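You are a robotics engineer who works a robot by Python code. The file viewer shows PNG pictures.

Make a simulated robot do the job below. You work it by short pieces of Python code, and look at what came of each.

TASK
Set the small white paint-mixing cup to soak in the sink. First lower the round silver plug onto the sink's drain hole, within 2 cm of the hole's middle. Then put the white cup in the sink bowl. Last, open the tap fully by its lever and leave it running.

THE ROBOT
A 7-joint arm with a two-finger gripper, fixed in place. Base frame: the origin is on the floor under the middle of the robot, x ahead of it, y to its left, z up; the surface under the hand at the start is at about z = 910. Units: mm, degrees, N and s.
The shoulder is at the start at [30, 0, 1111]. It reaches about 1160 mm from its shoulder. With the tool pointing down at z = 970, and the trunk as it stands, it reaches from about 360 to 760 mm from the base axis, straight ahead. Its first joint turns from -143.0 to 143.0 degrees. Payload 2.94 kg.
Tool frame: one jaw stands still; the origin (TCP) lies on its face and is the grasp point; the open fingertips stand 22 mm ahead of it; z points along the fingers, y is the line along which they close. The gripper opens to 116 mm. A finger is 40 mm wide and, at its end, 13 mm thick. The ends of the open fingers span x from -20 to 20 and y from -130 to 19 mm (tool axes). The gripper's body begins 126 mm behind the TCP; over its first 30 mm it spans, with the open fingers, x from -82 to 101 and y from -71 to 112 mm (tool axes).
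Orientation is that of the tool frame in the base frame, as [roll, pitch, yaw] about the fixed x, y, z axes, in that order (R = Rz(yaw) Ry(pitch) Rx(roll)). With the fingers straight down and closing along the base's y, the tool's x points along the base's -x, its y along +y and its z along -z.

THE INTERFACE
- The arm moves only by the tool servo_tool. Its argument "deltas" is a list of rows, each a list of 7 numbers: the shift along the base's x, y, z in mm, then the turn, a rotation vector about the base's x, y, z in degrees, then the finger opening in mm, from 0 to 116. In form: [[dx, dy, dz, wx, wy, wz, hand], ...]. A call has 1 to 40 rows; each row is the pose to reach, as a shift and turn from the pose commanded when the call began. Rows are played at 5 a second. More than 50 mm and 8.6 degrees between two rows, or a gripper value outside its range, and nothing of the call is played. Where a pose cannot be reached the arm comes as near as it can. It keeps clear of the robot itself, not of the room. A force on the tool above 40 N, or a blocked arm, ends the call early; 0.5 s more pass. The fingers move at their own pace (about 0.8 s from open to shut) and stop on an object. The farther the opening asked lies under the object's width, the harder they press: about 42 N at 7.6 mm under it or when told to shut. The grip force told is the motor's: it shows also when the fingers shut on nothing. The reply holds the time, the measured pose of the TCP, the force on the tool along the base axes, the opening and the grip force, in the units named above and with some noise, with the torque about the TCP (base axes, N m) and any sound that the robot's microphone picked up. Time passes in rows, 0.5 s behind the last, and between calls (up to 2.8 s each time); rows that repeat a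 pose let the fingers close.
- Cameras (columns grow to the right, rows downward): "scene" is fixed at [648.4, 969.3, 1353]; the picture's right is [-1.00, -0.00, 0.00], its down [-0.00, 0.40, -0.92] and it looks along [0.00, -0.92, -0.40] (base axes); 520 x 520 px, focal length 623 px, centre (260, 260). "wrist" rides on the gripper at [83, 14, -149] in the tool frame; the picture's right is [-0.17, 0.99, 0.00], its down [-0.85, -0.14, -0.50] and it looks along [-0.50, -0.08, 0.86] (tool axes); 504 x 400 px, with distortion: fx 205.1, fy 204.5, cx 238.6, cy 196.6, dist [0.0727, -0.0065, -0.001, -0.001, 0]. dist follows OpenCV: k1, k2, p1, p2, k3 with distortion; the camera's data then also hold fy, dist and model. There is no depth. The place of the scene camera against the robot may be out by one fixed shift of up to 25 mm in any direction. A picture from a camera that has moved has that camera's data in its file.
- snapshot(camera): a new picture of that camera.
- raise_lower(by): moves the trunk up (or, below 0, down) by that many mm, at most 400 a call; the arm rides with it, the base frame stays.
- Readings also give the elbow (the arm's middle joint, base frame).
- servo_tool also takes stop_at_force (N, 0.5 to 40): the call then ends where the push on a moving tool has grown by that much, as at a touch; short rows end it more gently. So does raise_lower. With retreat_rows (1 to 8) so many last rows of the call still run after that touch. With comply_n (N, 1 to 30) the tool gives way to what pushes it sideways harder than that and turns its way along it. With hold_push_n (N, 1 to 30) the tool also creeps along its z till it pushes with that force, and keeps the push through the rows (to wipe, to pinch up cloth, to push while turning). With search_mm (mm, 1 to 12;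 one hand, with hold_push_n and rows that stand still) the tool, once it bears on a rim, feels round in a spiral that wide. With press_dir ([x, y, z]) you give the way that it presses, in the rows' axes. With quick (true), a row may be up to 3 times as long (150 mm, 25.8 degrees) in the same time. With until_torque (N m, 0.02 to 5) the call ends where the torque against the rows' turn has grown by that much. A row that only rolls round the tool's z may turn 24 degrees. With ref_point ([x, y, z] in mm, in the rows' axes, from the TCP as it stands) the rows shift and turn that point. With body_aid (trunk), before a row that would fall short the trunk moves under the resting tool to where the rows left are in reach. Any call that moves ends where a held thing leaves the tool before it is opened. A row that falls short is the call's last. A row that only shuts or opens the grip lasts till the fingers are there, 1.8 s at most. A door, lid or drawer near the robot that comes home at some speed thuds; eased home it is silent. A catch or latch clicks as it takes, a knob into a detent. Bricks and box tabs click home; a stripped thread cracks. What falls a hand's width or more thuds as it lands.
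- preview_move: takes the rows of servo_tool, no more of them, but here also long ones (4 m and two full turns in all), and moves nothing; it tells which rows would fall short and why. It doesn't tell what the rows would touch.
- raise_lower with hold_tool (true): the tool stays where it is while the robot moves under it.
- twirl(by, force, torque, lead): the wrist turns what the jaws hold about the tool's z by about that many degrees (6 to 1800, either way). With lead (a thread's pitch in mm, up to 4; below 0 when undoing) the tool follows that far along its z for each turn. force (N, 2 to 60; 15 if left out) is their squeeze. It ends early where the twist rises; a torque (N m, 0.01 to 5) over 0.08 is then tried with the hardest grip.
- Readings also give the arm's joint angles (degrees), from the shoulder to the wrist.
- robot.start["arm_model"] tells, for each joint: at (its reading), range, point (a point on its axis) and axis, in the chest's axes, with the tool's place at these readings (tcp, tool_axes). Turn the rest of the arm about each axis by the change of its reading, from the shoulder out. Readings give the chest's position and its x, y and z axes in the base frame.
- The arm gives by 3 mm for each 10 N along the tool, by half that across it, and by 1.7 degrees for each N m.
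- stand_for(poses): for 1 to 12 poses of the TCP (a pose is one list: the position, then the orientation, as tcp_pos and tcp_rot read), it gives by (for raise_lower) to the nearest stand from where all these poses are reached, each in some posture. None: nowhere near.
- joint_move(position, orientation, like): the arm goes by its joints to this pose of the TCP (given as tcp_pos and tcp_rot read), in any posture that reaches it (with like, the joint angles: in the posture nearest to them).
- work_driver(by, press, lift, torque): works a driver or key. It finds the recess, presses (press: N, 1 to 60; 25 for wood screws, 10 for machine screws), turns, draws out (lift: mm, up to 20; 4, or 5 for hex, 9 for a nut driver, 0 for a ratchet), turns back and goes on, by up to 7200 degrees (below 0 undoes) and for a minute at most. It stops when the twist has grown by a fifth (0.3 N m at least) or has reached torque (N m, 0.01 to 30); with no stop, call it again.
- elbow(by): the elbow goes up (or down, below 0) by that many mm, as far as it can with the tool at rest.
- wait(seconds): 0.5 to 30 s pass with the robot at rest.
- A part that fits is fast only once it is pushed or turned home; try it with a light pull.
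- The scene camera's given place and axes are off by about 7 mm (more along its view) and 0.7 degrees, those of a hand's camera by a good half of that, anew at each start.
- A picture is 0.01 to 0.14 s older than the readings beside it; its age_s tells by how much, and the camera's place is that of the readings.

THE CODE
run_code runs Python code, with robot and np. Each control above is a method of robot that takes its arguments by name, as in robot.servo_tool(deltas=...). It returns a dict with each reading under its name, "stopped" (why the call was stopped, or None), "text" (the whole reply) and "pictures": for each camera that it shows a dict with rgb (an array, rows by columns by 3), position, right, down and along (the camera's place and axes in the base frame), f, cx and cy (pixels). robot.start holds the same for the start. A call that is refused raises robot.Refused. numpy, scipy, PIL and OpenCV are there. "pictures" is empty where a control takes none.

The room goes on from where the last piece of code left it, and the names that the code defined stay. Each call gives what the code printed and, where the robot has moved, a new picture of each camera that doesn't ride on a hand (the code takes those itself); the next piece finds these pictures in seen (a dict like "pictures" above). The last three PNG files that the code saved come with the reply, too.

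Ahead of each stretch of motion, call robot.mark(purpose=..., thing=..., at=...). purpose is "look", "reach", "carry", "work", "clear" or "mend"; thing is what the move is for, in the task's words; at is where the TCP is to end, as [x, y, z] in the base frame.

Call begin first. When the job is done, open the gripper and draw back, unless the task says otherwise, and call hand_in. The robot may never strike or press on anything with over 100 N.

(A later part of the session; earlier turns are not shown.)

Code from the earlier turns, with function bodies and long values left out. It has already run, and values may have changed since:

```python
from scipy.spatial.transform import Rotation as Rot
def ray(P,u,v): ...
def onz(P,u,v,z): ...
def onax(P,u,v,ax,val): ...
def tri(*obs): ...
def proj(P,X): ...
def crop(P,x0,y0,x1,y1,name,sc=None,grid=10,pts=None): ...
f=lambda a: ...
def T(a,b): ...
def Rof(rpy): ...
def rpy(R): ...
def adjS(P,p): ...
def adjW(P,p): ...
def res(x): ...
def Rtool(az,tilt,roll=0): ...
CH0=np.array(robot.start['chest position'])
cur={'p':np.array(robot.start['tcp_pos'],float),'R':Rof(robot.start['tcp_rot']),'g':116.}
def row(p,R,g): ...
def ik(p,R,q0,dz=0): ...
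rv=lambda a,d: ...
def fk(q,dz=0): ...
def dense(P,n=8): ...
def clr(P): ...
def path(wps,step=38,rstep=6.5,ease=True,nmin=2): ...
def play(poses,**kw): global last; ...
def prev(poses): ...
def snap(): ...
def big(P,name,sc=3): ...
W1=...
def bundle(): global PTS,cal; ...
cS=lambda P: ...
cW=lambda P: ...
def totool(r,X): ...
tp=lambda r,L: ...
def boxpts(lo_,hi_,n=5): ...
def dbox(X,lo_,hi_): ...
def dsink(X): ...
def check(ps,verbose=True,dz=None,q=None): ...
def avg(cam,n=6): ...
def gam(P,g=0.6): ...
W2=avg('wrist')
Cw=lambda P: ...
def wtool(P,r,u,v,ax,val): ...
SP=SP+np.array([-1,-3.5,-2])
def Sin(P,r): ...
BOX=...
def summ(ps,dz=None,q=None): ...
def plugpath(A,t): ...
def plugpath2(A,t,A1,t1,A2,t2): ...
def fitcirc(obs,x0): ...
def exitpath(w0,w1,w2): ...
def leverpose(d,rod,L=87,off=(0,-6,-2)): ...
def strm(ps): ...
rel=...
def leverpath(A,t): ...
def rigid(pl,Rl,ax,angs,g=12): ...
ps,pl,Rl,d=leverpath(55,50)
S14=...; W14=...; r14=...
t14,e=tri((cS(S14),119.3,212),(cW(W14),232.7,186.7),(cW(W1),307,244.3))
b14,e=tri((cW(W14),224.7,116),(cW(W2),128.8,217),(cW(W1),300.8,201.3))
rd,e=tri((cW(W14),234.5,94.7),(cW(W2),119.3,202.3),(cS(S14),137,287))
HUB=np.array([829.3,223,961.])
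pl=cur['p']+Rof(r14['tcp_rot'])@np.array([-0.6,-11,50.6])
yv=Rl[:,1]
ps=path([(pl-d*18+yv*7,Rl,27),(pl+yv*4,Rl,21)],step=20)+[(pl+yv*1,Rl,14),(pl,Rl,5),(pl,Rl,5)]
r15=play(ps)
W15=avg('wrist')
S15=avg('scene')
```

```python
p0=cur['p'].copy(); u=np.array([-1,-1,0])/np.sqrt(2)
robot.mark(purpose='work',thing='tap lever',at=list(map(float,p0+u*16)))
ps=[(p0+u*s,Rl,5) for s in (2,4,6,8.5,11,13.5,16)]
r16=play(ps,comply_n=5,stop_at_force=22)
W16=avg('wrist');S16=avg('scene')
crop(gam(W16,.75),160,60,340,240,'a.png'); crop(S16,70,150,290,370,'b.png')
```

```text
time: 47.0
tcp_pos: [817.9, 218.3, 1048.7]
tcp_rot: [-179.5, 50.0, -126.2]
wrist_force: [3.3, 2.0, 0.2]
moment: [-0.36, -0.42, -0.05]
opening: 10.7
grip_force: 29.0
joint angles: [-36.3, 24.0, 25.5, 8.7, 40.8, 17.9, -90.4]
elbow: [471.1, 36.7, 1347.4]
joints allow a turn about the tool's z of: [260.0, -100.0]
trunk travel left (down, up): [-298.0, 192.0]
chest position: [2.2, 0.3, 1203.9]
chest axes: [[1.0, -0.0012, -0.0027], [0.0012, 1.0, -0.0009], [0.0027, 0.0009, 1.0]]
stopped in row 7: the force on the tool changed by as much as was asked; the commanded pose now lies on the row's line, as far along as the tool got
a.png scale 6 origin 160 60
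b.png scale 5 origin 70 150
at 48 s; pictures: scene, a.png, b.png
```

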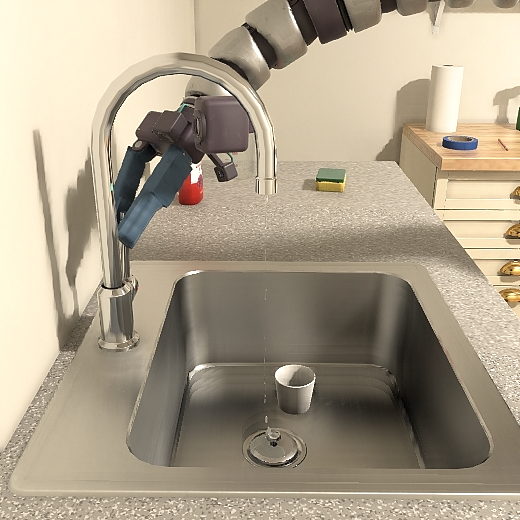

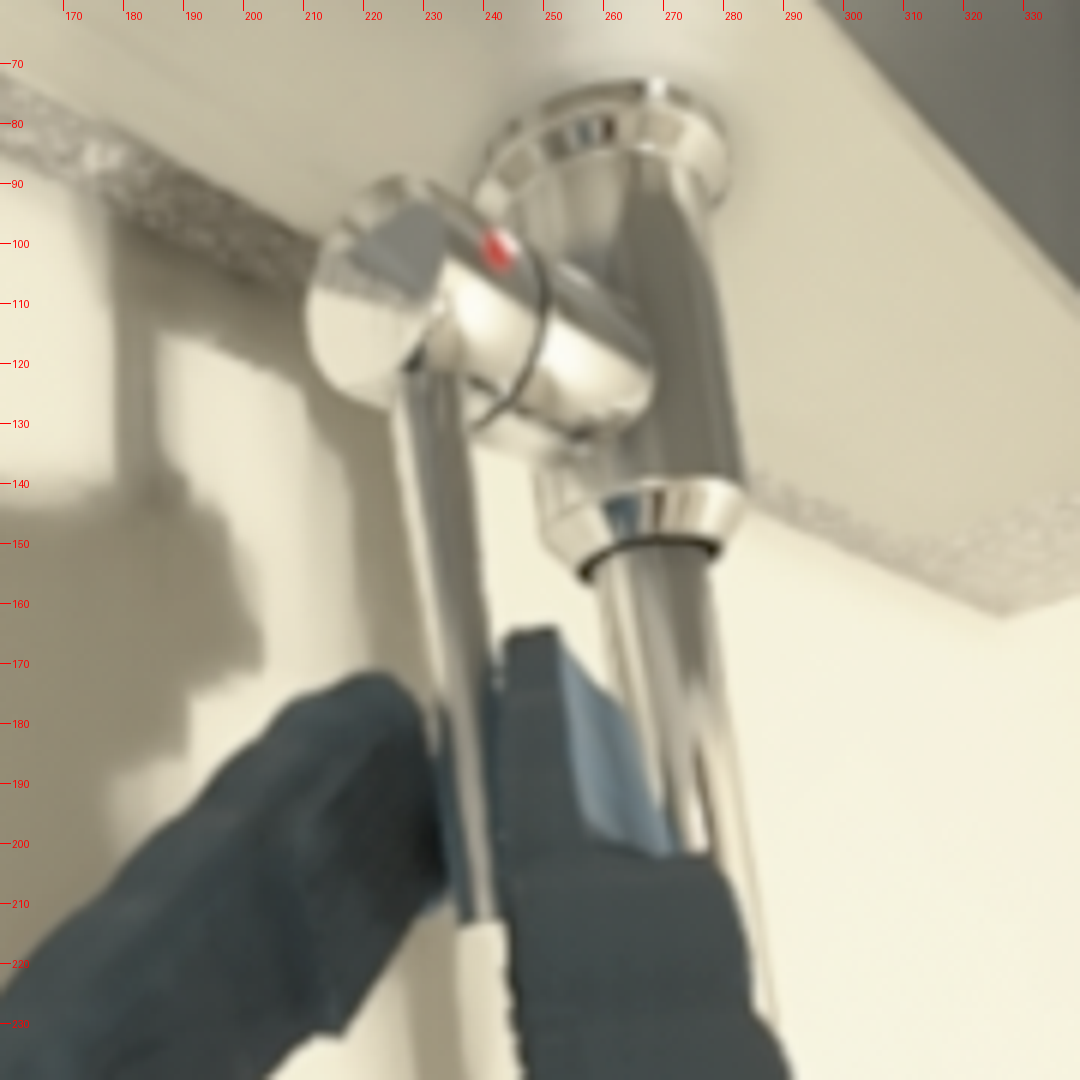

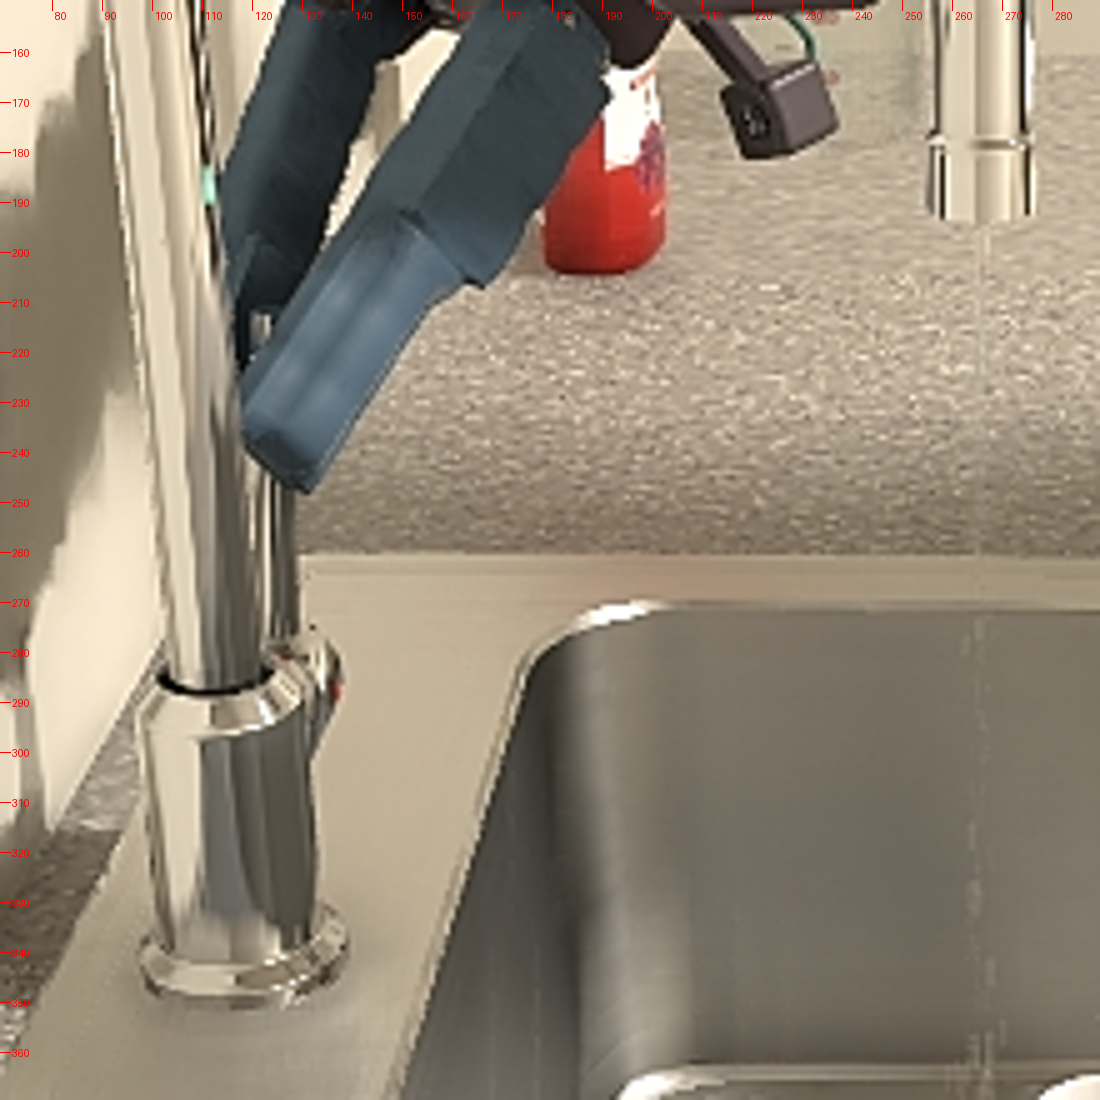

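```python
R15=Rof(r15['tcp_rot']);p15=np.array(r15['tcp_pos'])
print('turned',Rot.from_matrix(Rof(r16['tcp_rot'])@R15.T).as_rotvec(degrees=True).round(2))
rod0=(t14-HUB)/np.linalg.norm(t14-HUB)
GT=np.array([3,-4.8,4.]); G0=p15+R15@GT; print('G0',G0,'now',tp(r16,GT))
Y=np.array([0,1.,0])
def lev(th,a,b,th0=3):
    s=max(0,th-th0)
    R=rv(Y,-th)@rv(rod0,a*s)@R15@rv(Y,b*s)
    return HUB+rv(Y,-th)@(G0-HUB)-R@GT,R
dz=r16['chest position'][2]-CH0[2]
for a in (0,0.2,0.4,0.6):
  for b in (-0.2,0,0.2):
    q=np.array(r16['joint angles']);out=[]
    for th_ in range(10,91,10):
        p,R=lev(th_,a,b);q,e=ik(p,R,q,dz);P=fk(q,dz)[0]
        sp=min(dbox((SP-p)@R,*BOX[k]).min()-12 for k in('side','brk','palm','cam'))
        sk=min(min(dsink(p+boxpts(*B)@R.T).min() for B in BOX.values()),dsink(dense(P[6:-1])).min()-46)
        out.append('%d:%d/%d/%d%s'%(th_,sp,sk,strm([(p,R,0)]),'!' if e>1 else ''))
    print(a,b,' '.join(out),q.round())
```

```text
turned [-1.5  -2.09  0.14]
G0 [ 828.06769762  217.8538838  1043.44479749] now [ 822.45322861  216.33515499 1043.85773882]
0 -0.2 10:32/106/63 20:24/91/46 30:43/60/53 40:74/23/70! 50:105/-4/81! 60:139/-14/82! 70:176/-15/78! 80:174/-31/73! 90:167/-51/68! [ -31.   37.   26.    7.  112.   33. -172.]
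0 0 10:31/106/62 20:17/100/42 30:30/75/41 40:54/46/56! 50:80/13/68! 60:110/-11/73! 70:144/-12/69! 80:180/-14/61! 90:182/-15/49! [ -52.   37.   36.   10.  121.   31. -172.]
0 0.2 10:31/106/62 20:10/100/39 30:17/89/29 40:34/67/40! 50:54/41/50! 60:80/16/58! 70:113/0/60! 80:147/0/50! 90:165/1/35! [ -57.   37.   36.   11.  129.   27. -172.]
0.2 -0.2 10:34/106/65 20:32/90/52 30:54/60/63 40:84/31/83! 50:112/4/97! 60:144/-32/101! 70:179/-39/99! 80:187/-45/98! 90:182/-54/100! [  42.   37.  -21.    2.   72.   22. -172.]
0.2 0 10:33/106/65 20:24/100/48 30:40/74/51 40:64/50/68! 50:87/25/80! 60:116/2/89! 70:150/-30/91! 80:162/-40/87! 90:175/-43/79! [ -50.   37.   36.    6.  104.   29. -172.]
0.2 0.2 10:32/106/64 20:16/99/44 30:27/89/39 40:44/68/51! 50:62/47/61! 60:88/26/68! 70:122/3/71! 80:130/-17/67! 90:143/-23/53! [ -54.   37.   36.    7.  109.   25. -172.]
0.4 -0.2 10:36/106/68 20:39/90/58 30:64/62/74 40:93/39/95! 50:118/21/109! 60:148/1/103! 70:167/-38/100! 80:169/-51/100! 90:175/-61/102! [  54.   37.  -31.    2.   56.   18. -172.]
0.4 0 10:34/106/67 20:31/99/53 30:51/77/62 40:74/57/79! 50:94/40/92! 60:121/27/101! 70:139/-9/98! 80:140/-22/99! 90:149/-30/102! [ -50.   37.   36.    3.   90.   27. -172.]
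0.4 0.2 10:33/106/66 20:23/99/49 30:37/90/48 40:54/75/61! 50:69/60/70! 60:96/46/76! 70:111/28/80! 80:110/19/80! 90:121/4/73! [ -55.   37.   36.    4.   93.   22. -172.]
0.6 -0.2 10:37/106/70 20:47/91/64 30:74/68/84 40:102/51/107 50:124/41/110! 60:150/21/104! 70:150/0/101! 80:144/-47/102! 90:143/-83/104! [  59.   37.  -36.    2.   42.   16. -172.]
0.6 0 10:36/106/70 20:39/99/59 30:61/82/72 40:82/69/90 50:100/60/102! 60:125/41/104! 70:123/13/102! 80:117/-19/103! 90:121/-54/103! [ -52.   37.   36.    0.   77.   26. -172.]
0.6 0.2 10:35/105/69 20:30/98/54 30:47/90/58 40:62/80/71 50:76/70/79! 60:102/60/84! 70:94/34/89! 80:90/4/90! 90:103/-9/79! [ -59.   37.   36.    2.   78.   20. -172.]
at 48 s; pictures: none, as the robot has not moved
```

```python
G0=G0+np.array([-0.8,-0.5,0])
ps=[(*lev(t_,0.55,0),8.3) for t_ in np.arange(4.5,55,2.0)]
while not prev(ps): ps=ps[:-1]
ps=ps[:-1]
m,q=summ(ps);print(m,q.round(),'end angle',4.5+2*(len(ps)-1))
robot.mark(purpose='work',thing='tap lever',at=list(map(float,ps[-1][0])))
r17=play(ps,stop_at_force=13)
ang=lambda r:np.degrees(np.arctan2(HUB[0]-tp(r,GT)[0],tp(r,GT)[2]-HUB[2]))
print('angle',ang(r17),tp(r17,GT))
W17=avg('wrist');S17=avg('scene')
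big(gam(W17,.8),'w.png',2); crop(S17,70,110,330,370,'b.png')
```

```text
26 would fall short: row 21, 22, 23, 24, 25, 26 (row 21: joint 3, 7 at its end (1 is at the shoulder); short by 5.0 mm and 3.0 degrees; another posture of the arm reaches the last pose; with body_aid the robot looks for a place from which the rows are in reach)
25 would fall short: row 21, 22, 23, 24, 25 (row 21: joint 3, 7 at its end (1 is at the shoulder); short by 5.0 mm and 3.0 degrees; another posture of the arm reaches the last pose; with body_aid the robot looks for a place from which the rows are in reach)
24 would fall short: row 21, 22, 23, 24 (row 21: joint 3, 7 at its end (1 is at the shoulder); short by 5.0 mm and 3.0 degrees; another posture of the arm reaches the last pose; with body_aid the robot looks for a place from which the rows are in reach)
23 would fall short: row 21, 22, 23 (row 21: joint 3, 7 at its end (1 is at the shoulder); short by 5.0 mm and 3.0 degrees; another posture of the arm reaches the last pose; with body_aid the robot looks for a place from which the rows are in reach)
22 would fall short: row 21, 22 (row 21: joint 3, 7 at its end (1 is at the shoulder); short by 5.0 mm and 3.0 degrees; another posture of the arm reaches the last pose; with body_aid the robot looks for a place from which the rows are in reach)
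21 would fall short: row 21 (row 21: joint 3, 7 at its end (1 is at the shoulder); short by 5.0 mm and 3.0 degrees; another posture of the arm reaches the last pose; with body_aid the robot looks for a place from which the rows are in reach)
20 every row is in reach
{'e': 2, 'armsp': 149, 'handsp': 19, 'armsk': 138, 'cam': 65, 'brk': 105, 'side': 115, 'palm': 115} [ -42.   24.   36.   13.   68.   19. -172.] end angle 40.5
time: 55.4
tcp_pos: [768.2, 214.2, 1025.3]
tcp_rot: [-120.2, 45.8, -59.7]
wrist_force: [4.7, -1.4, 6.0]
moment: [0.0, -0.17, -0.12]
opening: 11.4
grip_force: 13.6
joint angles: [-40.1, 23.3, 35.6, 14.1, 67.1, 18.8, -172.7]
elbow: [432.8, -18.7, 1294.9]
joints allow a turn about the tool's z of: [360.0, 0.0]
trunk travel left (down, up): [-298.0, 192.0]
chest position: [2.1, 0.4, 1204.1]
chest axes: [[1.0, -0.0006, -0.0022], [0.0006, 1.0, 0.0001], [0.0022, -0.0001, 1.0]]
angle 40.4217796667193 [ 775.09747877  214.03418642 1024.63871908]
b.png scale 4 origin 70 110
at 56 s; pictures: scene, w.png, b.png
```

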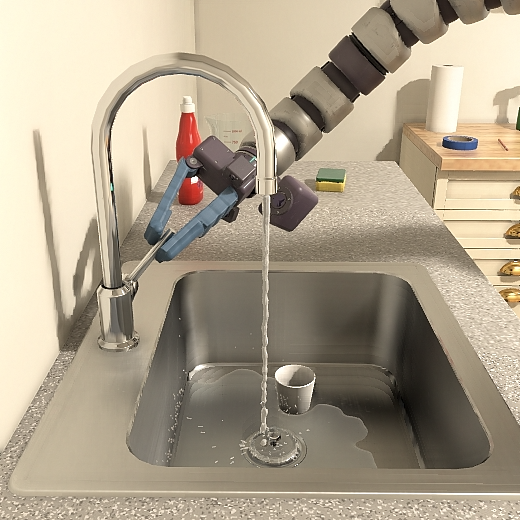

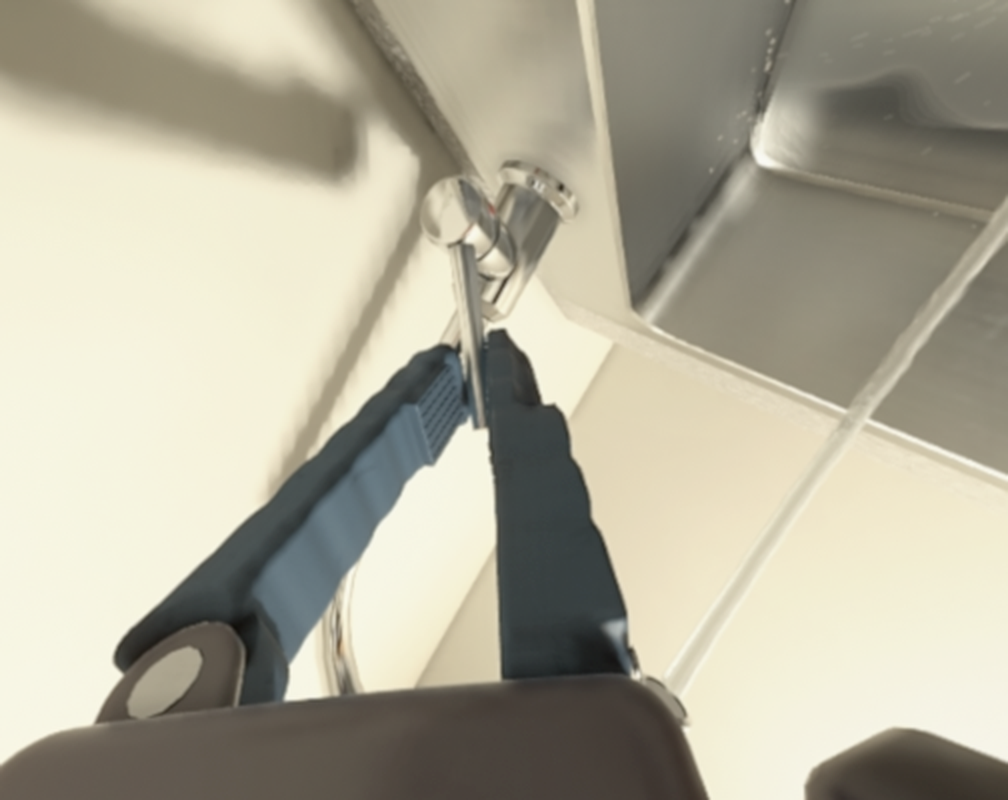

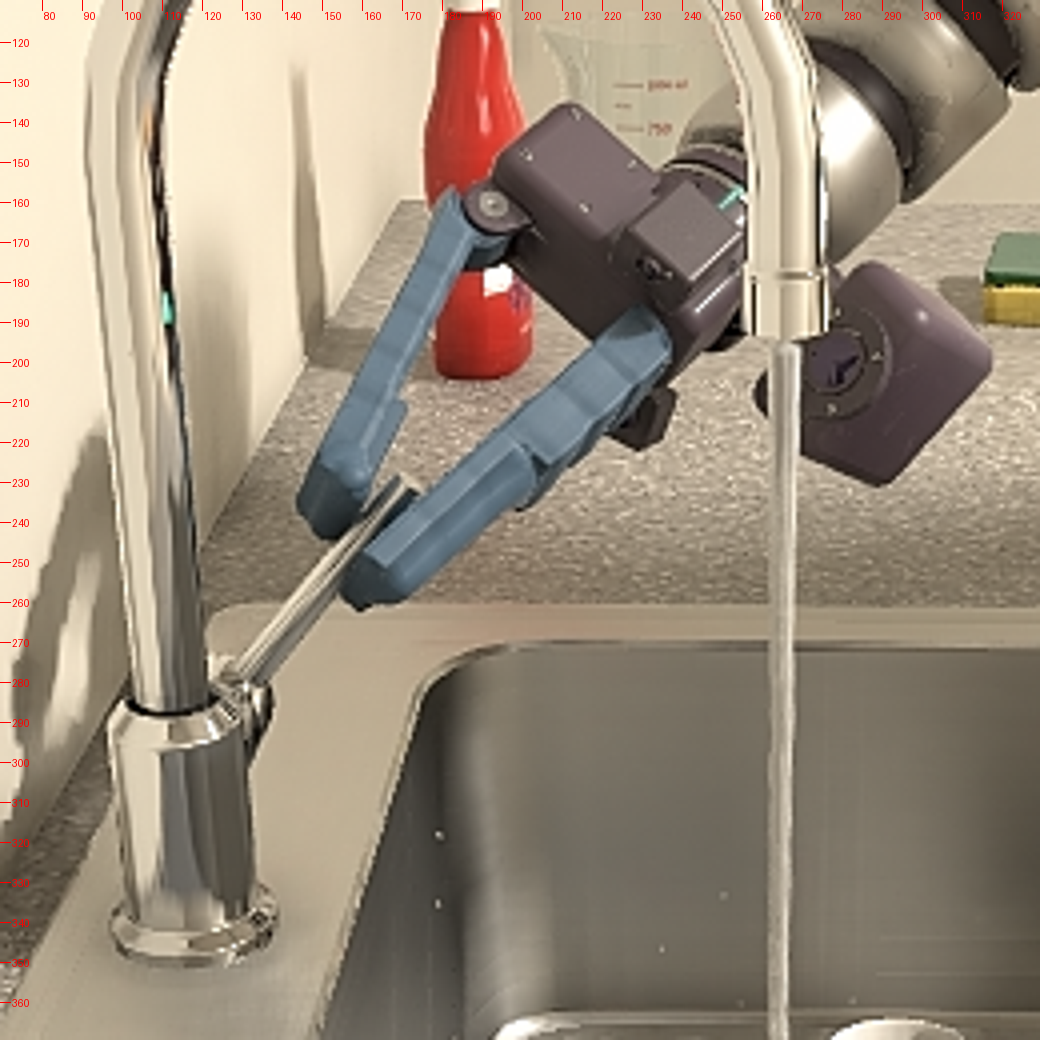

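```python
tipnow=onax(cS(S17),171.5,229.5,1,214.6); print(tipnow,np.degrees(np.arctan2(HUB[0]-tipnow[0],tipnow[2]-HUB[2])),np.linalg.norm((tipnow-HUB)[[0,2]]))
R17=Rof(r17['tcp_rot']);print(R17.round(2))
CT=lambda g:np.array([9,-4.8-(g-11.4),10])
C0=cur['p']+cur['R']@CT(11.4); Rs=cur['R'].copy(); print(C0,np.linalg.norm((C0-HUB)[[0,2]]))
def push(dth,g,roll,steep):
    R=rv(np.array([-1.,0,0]),steep)@Rs@rv(np.array([0,0,1.]),roll)
    return HUB+rv(Y,-dth)@(C0-HUB)-R@CT(g),R,g
for ro,stp in ((0,0),(5,5),(10,8),(15,10),(20,10)):
    ps=[push(0,g_,ro*.3*(g_-11.4)/26,0) for g_ in (17,22,27,32,37)]+[push(t_,37,ro*(.3+.7*t_/52),stp*t_/52) for t_ in np.arange(2,53,2.)]
    m,q=summ(ps[::3]);print(ro,stp,m,q.round(),strm(ps)); prev(ps)
```

```text
[ 762.57148609  214.6        1041.41241561] 39.68685440180375 104.49330673796919
[[ 0.35 -0.75  0.56]
 [-0.6   0.28  0.75]
 [-0.72 -0.6  -0.35]]
[ 779.78940878  218.18474812 1016.03199139] 74.02579766417746
0 0 {'e': 24, 'armsp': 157, 'handsp': 59, 'armsk': 66, 'cam': -14, 'brk': 39, 'side': 56, 'palm': 49} [ -45.   29.   36.   12.   76.   23. -172.] 76
31 would fall short: row 3, 4, 5, 6, 7, 8, 9, 10, 11, 12, 13, 14, 15, 16, 17, 18, 19, 20, 21, 22, 23, 24, 25, 26, 27, 28, 29, 30, 31 (row 3: joint 3, 7 at its end (1 is at the shoulder); short by 7.0 mm and 0.0 degrees; another posture of the arm reaches the last pose; with body_aid the robot looks for a place from which the rows are in reach)
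5 5 {'e': 19, 'armsp': 155, 'handsp': 59, 'armsk': 83, 'cam': 5, 'brk': 60, 'side': 74, 'palm': 66} [ -43.   26.   36.   14.   70.   19. -172.] 75
31 would fall short: row 4, 5, 6, 7, 8, 9, 10, 11, 12, 13, 14, 15, 16, 17, 18, 19, 20, 21, 22, 23, 24, 25, 26, 27, 28, 29, 30, 31 (row 4: joint 3, 7 at its end (1 is at the shoulder); short by 7.0 mm and 1.0 degrees; another posture of the arm reaches the last pose; with body_aid the robot looks for a place from which the rows are in reach)
10 8 {'e': 14, 'armsp': 153, 'handsp': 59, 'armsk': 92, 'cam': 12, 'brk': 76, 'side': 91, 'palm': 77} [ -42.   24.   36.   16.   68.   16. -172.] 74
31 would fall short: row 5, 6, 7, 8, 9, 10, 11, 12, 13, 14, 15, 16, 17, 18, 19, 20, 21, 22, 23, 24, 25, 26, 27, 28, 29, 30, 31 (row 5: joint 3, 7 at its end (1 is at the shoulder); short by 7.0 mm and 1.0 degrees; another posture of the arm reaches the last pose; with body_aid the robot looks for a place from which the rows are in reach)
15 10 {'e': 9, 'armsp': 146, 'handsp': 59, 'armsk': 98, 'cam': 19, 'brk': 91, 'side': 107, 'palm': 87} [ -41.   23.   36.   17.   69.   15. -172.] 74
31 would fall short: row 9, 10, 11, 12, 13, 14, 15, 16, 17, 18, 19, 20, 21, 22, 23, 24, 25, 26, 27, 28, 29, 30, 31 (row 9: joint 3, 7 at its end (1 is at the shoulder); short by 4.0 mm and 1.0 degrees; another posture of the arm reaches the last pose; with body_aid the robot looks for a place from which the rows are in reach)
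20 10 {'e': 5, 'armsp': 144, 'handsp': 59, 'armsk': 99, 'cam': 23, 'brk': 103, 'side': 116, 'palm': 94} [ -40.   23.   36.   18.   72.   14. -172.] 71
31 every row is in reach
at 60 s; pictures: scene
```

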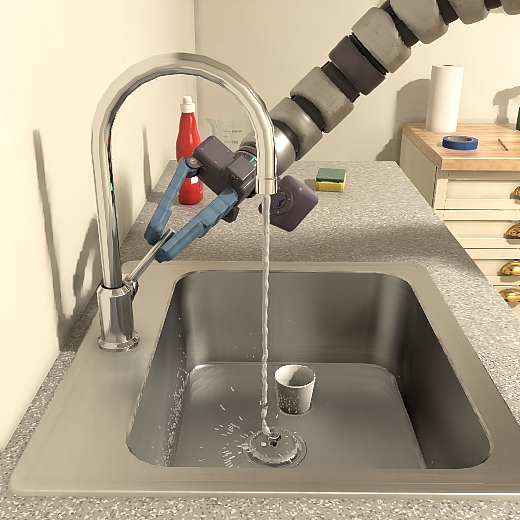

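```python
rod17=rv(Y,-40.5)@rod0; G17=cur['p']+Rs@GT
def lev2(dth,a,b):
    R=rv(Y,-dth)@rv(rod17,a*dth)@Rs@rv(Y,b*dth)
    return HUB+rv(Y,-dth)@(G17-HUB)-R@GT,R
q17=np.array(r17['joint angles'])
for ddz in (0,-150,-280):
  qs=q17.copy()
  for z in np.linspace(0,ddz,5): qs,e=ik(*lev2(0,0,0),qs,dz+z)
  print('trunk',ddz,qs.round(),round(e,1))
  for a,b in ((-1,0),(-1,-.5),(0,0),(0.5,0),(0.5,.4),(1,0),(1,.5),(1,1),(1,-.5),(2,0),(2,1),(2,-.5)):
    q=qs.copy();out=[]
    for t_ in (5,10,20,30,40,50):
        p,R=lev2(t_,a,b);q,e=ik(p,R,q,dz+ddz);P=fk(q,dz+ddz)[0]
        sp=min(dbox((SP-p)@R,*BOX[k]).min()-12 for k in('side','brk','palm','cam'))
        sk=min(min(dsink(p+boxpts(*B)@R.T).min() for B in BOX.values()),dsink(dense(P[6:-1])).min()-46)
        out.append('%d:%d/%d/e%d'%(t_,sp,sk,e))
        if e>12:break
    print(' ',a,b,' '.join(out),q.round())
```

```text
trunk 0 [ -42.   24.   36.   13.   68.   19. -172.] 1.6
  -1 0 5:84/44/e23 [ -43.   26.   36.   12.   76.   22. -172.]
  -1 -0.5 5:91/39/e20 [ -44.   28.   36.   12.   80.   23. -172.]
  0 0 5:88/53/e17 [ -43.   26.   36.   12.   72.   21. -172.]
  0.5 0 5:90/58/e14 [ -43.   26.   36.   12.   70.   21. -172.]
  0.5 0.4 5:85/63/e16 [ -43.   25.   36.   12.   67.   20. -172.]
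  1 0 5:92/63/e11 10:103/64/e22 [ -45.   28.   36.    9.   70.   24. -172.]
  1 0.5 5:85/69/e13 [ -43.   25.   36.   12.   65.   20. -172.]
  1 1 5:78/74/e15 [ -43.   23.   36.   13.   62.   18. -172.]
  1 -0.5 5:98/57/e9 10:116/54/e13 [ -46.   31.   36.    8.   79.   27. -172.]
  2 0 5:95/73/e5 10:108/69/e12 [ -46.   28.   36.    8.   62.   24. -172.]
  2 1 5:82/74/e9 10:84/69/e20 [ -46.   22.   36.   12.   46.   15. -172.]
  2 -0.5 5:102/68/e3 10:120/69/e3 20:128/59/e1 30:94/49/e16 [ -43.   37.   32.   -5.   62.   32. -172.]
trunk -150 [ -33.   16.   33.   16.   47.   14. -159.] 0.0
  -1 0 5:84/44/e6 10:90/25/e32 [ -34.   16.   36.   17.   59.   15. -172.]
  -1 -0.5 5:91/39/e6 10:103/14/e31 [ -35.   18.   36.   16.   63.   19. -172.]
  0 0 5:88/53/e0 10:97/42/e15 [ -35.   16.   36.   16.   51.   15. -172.]
  0.5 0 5:90/58/e0 10:100/53/e7 20:127/34/e38 [ -39.   17.   36.   13.   43.   18. -172.]
  0.5 0.4 5:85/63/e0 10:90/61/e7 20:110/51/e37 [ -37.   14.   36.   17.   36.   10. -172.]
  1 0 5:92/63/e0 10:103/64/e0 20:128/47/e25 [ -41.   16.   36.   13.   34.   18. -172.]
  1 0.5 5:85/69/e0 10:90/69/e0 20:106/59/e22 [ -38.   13.   36.   18.   26.    8. -172.]
  1 1 5:78/74/e0 10:78/69/e0 20:84/59/e18 [ -38.   11.   36.   21.   24.    1. -172.]
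  1 -0.5 5:98/57/e0 10:116/54/e0 20:149/32/e15 [ -43.   24.   36.    6.   56.   28. -172.]
  2 0 5:95/73/e0 10:108/69/e0 20:107/59/e3 30:66/52/e13 [ -51.   13.   36.   12.   -8.   14. -172.]
  2 1 5:82/74/e0 10:84/69/e0 20:64/62/e0 30:32/49/e0 40:49/35/e0 50:108/9/e0 [ -27.   21.   -1.   30.   24.  -32. -172.]
  2 -0.5 5:102/68/e0 10:120/69/e0 20:128/59/e0 30:94/49/e0 40:56/41/e0 50:9/35/e0 [ -54.   37.   33.  -14.   30.   38. -172.]
trunk -280 [ -27.   12.   26.   17.   40.   14. -139.] 0.0
  -1 0 5:84/44/e0 10:90/25/e5 20:113/-13/e55 [ -32.   12.   36.   19.   59.   13. -172.]
  -1 -0.5 5:91/39/e0 10:103/14/e6 20:138/-16/e53 [ -35.   17.   36.   15.   68.   22. -172.]
  0 0 5:88/53/e0 10:97/42/e0 20:123/20/e20 [ -34.   11.   36.   18.   42.   13. -172.]
  0.5 0 5:90/58/e0 10:100/53/e0 20:127/34/e2 30:129/2/e32 [ -37.   11.   36.   16.   26.   14. -172.]
  0.5 0.4 5:85/63/e0 10:90/61/e0 20:110/51/e0 30:104/23/e27 [ -34.    8.   36.   21.   22.    4. -172.]
  1 0 5:92/63/e0 10:103/64/e0 20:128/47/e0 30:109/26/e9 40:96/11/e26 [ -40.    8.   36.   17.   -3.   10. -172.]
  1 0.5 5:85/69/e0 10:90/69/e0 20:106/59/e0 30:78/42/e0 40:70/20/e0 50:92/5/e0 [ -28.   10.   36.   29.  -25.  -14. -171.]
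  1 1 5:78/74/e0 10:78/69/e0 20:84/59/e0 30:49/51/e0 40:61/37/e0 50:93/6/e0 [ -39.   14.   28.   31.   -7.  -29. -162.]
  1 -0.5 5:98/57/e0 10:116/54/e0 20:149/32/e0 30:139/14/e1 40:127/7/e4 50:116/1/e0 [ -40.   34.   36.   -9.   80.   37. -166.]
  2 0 5:95/73/e0 10:108/69/e0 20:107/59/e0 30:66/52/e0 40:39/44/e0 50:7/36/e0 [ -16.   11.   -3.   21.   -7.    6. -156.]
  2 1 5:82/74/e0 10:84/69/e0 20:64/62/e0 30:32/49/e0 40:49/35/e0 50:108/4/e0 [ -25.   15.   -5.   31.   29.  -27. -172.]
  2 -0.5 5:102/68/e0 10:120/69/e0 20:128/59/e0 30:94/49/e0 40:56/41/e0 50:9/35/e0 [ -17.   18.    1.    7.    1.   27. -169.]
at 60 s; pictures: none, as the robot has not moved
```

```python
ts=np.r_[1,2.3,3.8,np.arange(5.5,24,1.8)]
ps=[(*lev2(t_,2,-0.65),8.3) for t_ in ts]
m,q=summ(ps);print(m,q.round(),'max x',max((p+boxpts(*B)@R.T)[:,0].max() for p,R,_ in ps for B in BOX.values()))
import re
t=robot.preview_move(deltas=[row(*p) for p in ps])['text'];print(t)
if not t.startswith('every'): ps=ps[:int(re.search(r'row (\d+)',t).group(1))-1]
if len(ps)>=5:
    robot.mark(purpose='work',thing='tap lever',at=list(map(float,ps[-1][0])))
    r18=play(ps,stop_at_force=12)
    print('angle',ang(r18),tp(r18,GT))
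    S18,W18=snap()
    big(gam(W18,.8),'w.png',2); crop(S18,90,190,250,350,'b.png')
```

```text
{'e': 2, 'armsp': 163, 'handsp': 58, 'armsk': 132, 'cam': 65, 'brk': 72, 'side': 57, 'palm': 95} [ -40.   37.   31.   -3.   72.   32. -172.] max x 824.1653139283457
every row is in reach
time: 64.8
tcp_pos: [767.1, 211.7, 1023.0]
tcp_rot: [-117.7, 40.1, -49.6]
wrist_force: [2.4, 1.1, -0.2]
moment: [-0.01, 0.44, 0.03]
opening: 12.4
grip_force: 17.1
joint angles: [-41.7, 26.1, 35.3, 10.7, 65.8, 22.9, -170.7]
elbow: [441.6, -6.7, 1279.8]
joints allow a turn about the tool's z of: [360.0, 0.0]
trunk travel left (down, up): [-298.0, 192.0]
chest position: [3.5, 0.1, 1202.9]
chest axes: [[1.0, 0.0005, -0.0027], [-0.0005, 1.0, -0.0004], [0.0027, 0.0004, 1.0]]
stopped in row 5: the force on the tool changed by as much as was asked; the commanded pose now lies on the row's line, as far along as the tool got
angle 41.78813845075294 [ 773.98147244  212.52131631 1022.89618995]
b.png scale 7 origin 90 190
at 65 s; pictures: scene, w.png, b.png
```

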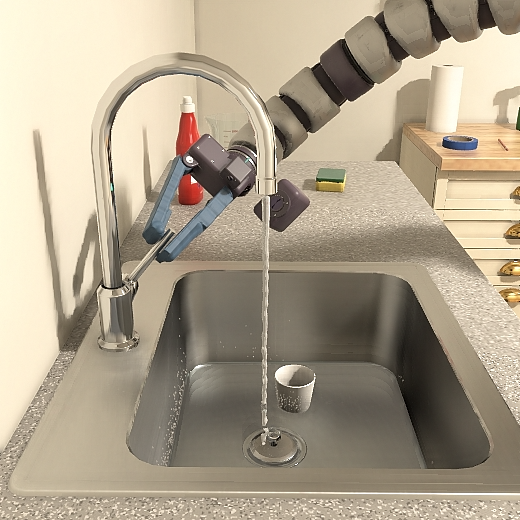

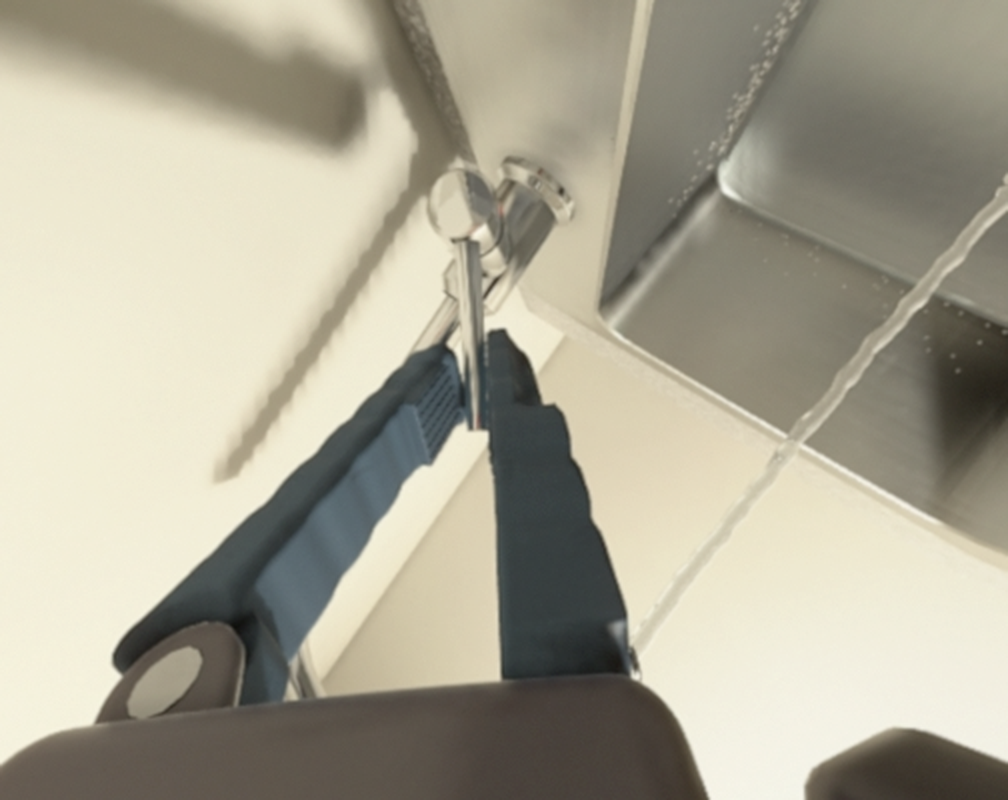

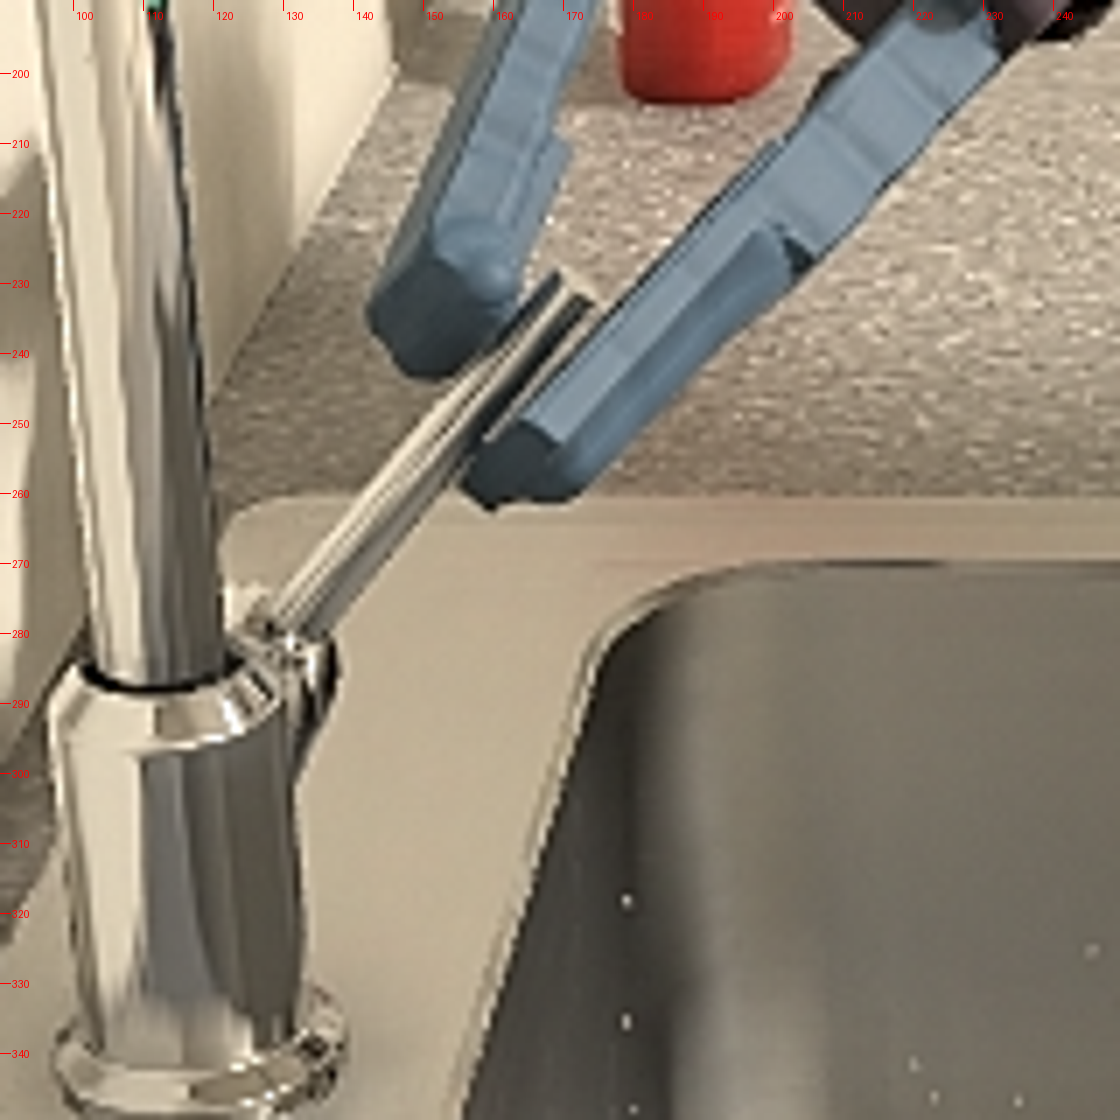

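```python
p0=cur['p'].copy();R0=cur['R'].copy()
Re=rv(np.array([-1.,0,0]),8)@R0@rv(np.array([0,0,1.]),16)
rel=[(p0+R0[:,1]*1.5,R0,22),(p0+R0[:,1]*4-R0[:,2]*2,R0@rv(np.array([0,0,1.]),1),33)]
sv=dict(cur);cur.update(p=rel[-1][0],R=rel[-1][1],g=33)
ps=rel+path([(p0+R0[:,1]*9-R0[:,2]*45,R0@rv(np.array([0,0,1.]),6),50),(p0+R0[:,1]*12-R0[:,2]*135+[-15,0,15],Re,80)],step=30)
cur.update(sv)
m,q=summ(ps);print(m,q.round(),strm(ps),ps[-1][0],fk(q,dz)[0][-5:].round())
if prev(ps) and m['handsp']>25:
    robot.mark(purpose='clear',thing='tap lever',at=list(map(float,ps[-1][0])))
    r19=play(ps)
    S19,W19=snap()
    big(W19,'w.png',2); crop(S19,90,190,250,350,'b.png'); crop(S19,215,350,345,480,'c.png')
```

```text
{'e': 0, 'armsp': 177, 'handsp': 63, 'armsk': 137, 'cam': 68, 'brk': 89, 'side': 96, 'palm': 105} [ -16.   15.   35.   20.   30.   15. -159.] 113 [ 678.58904229  105.04560844 1077.8745515 ] [[ 464. -149. 1284.]
 [ 511. -128. 1240.]
 [ 552.  -91. 1201.]
 [ 581.  -46. 1173.]
 [ 679.  105. 1079.]]
9 every row is in reach
time: 71.0
tcp_pos: [679.0, 106.1, 1078.5]
tcp_rot: [-131.4, 46.3, -65.5]
wrist_force: [-0.1, -0.3, 0.6]
moment: [0.04, -0.01, 0.0]
opening: 81.2
grip_force: 0.1
joint angles: [-7.7, 16.2, 28.6, 22.4, 43.7, 14.6, -168.4]
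elbow: [377.8, -161.9, 1384.6]
joints allow a turn about the tool's z of: [350.0, -10.0]
trunk travel left (down, up): [-298.0, 192.0]
chest position: [2.8, -0.5, 1203.9]
chest axes: [[1.0, 0.0, -0.002], [0.0, 1.0, 0.0004], [0.002, -0.0004, 1.0]]
b.png scale 7 origin 90 190
c.png scale 9 origin 215 350
at 71 s; pictures: scene, w.png, b.png, c.png
```

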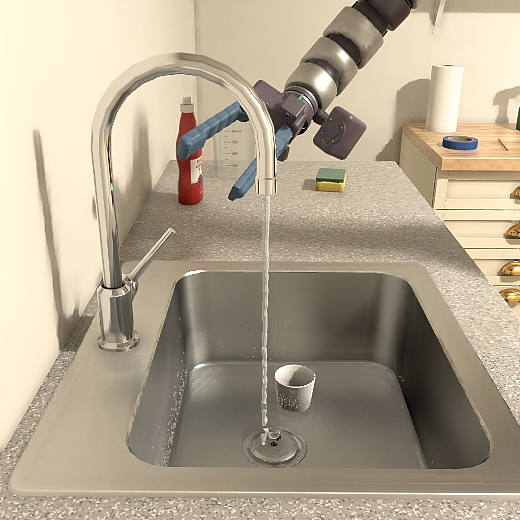

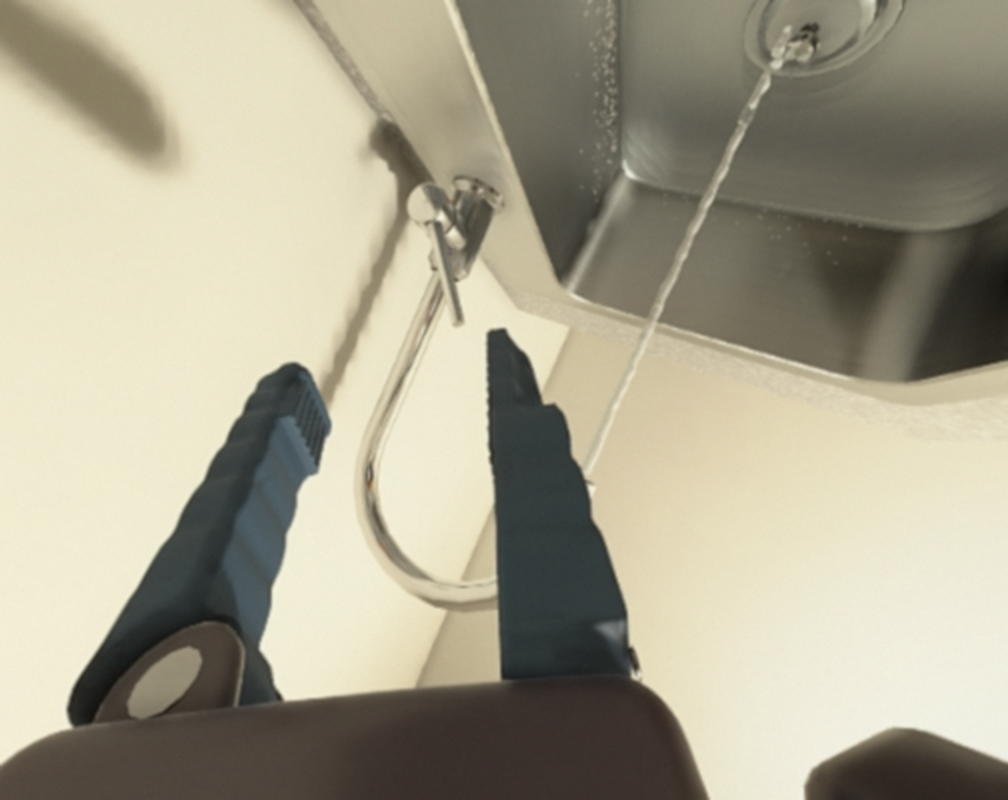

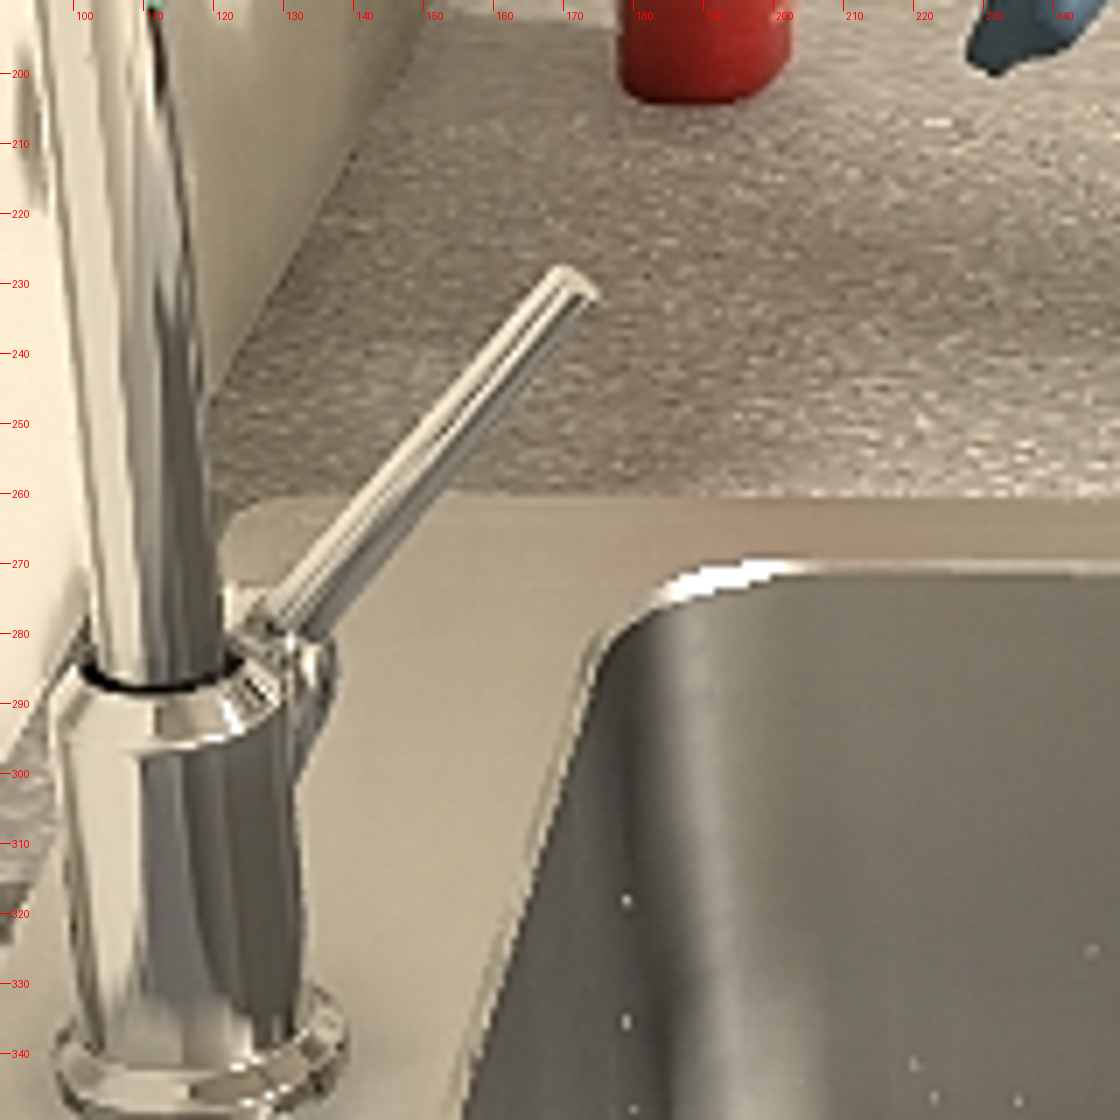

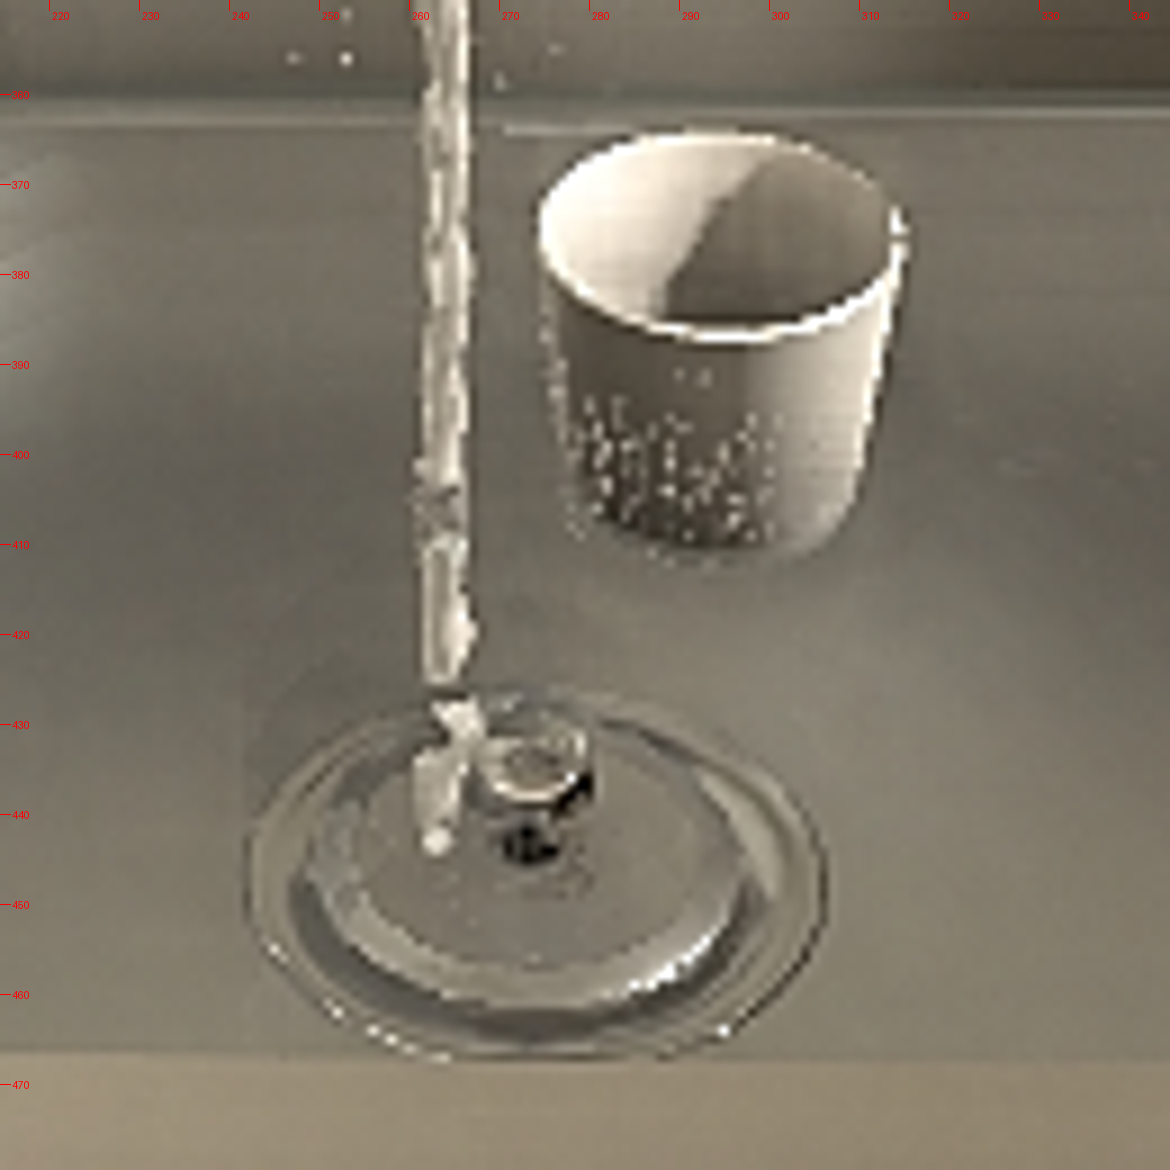

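Request:
hand_in()

```text
Handed in.
```

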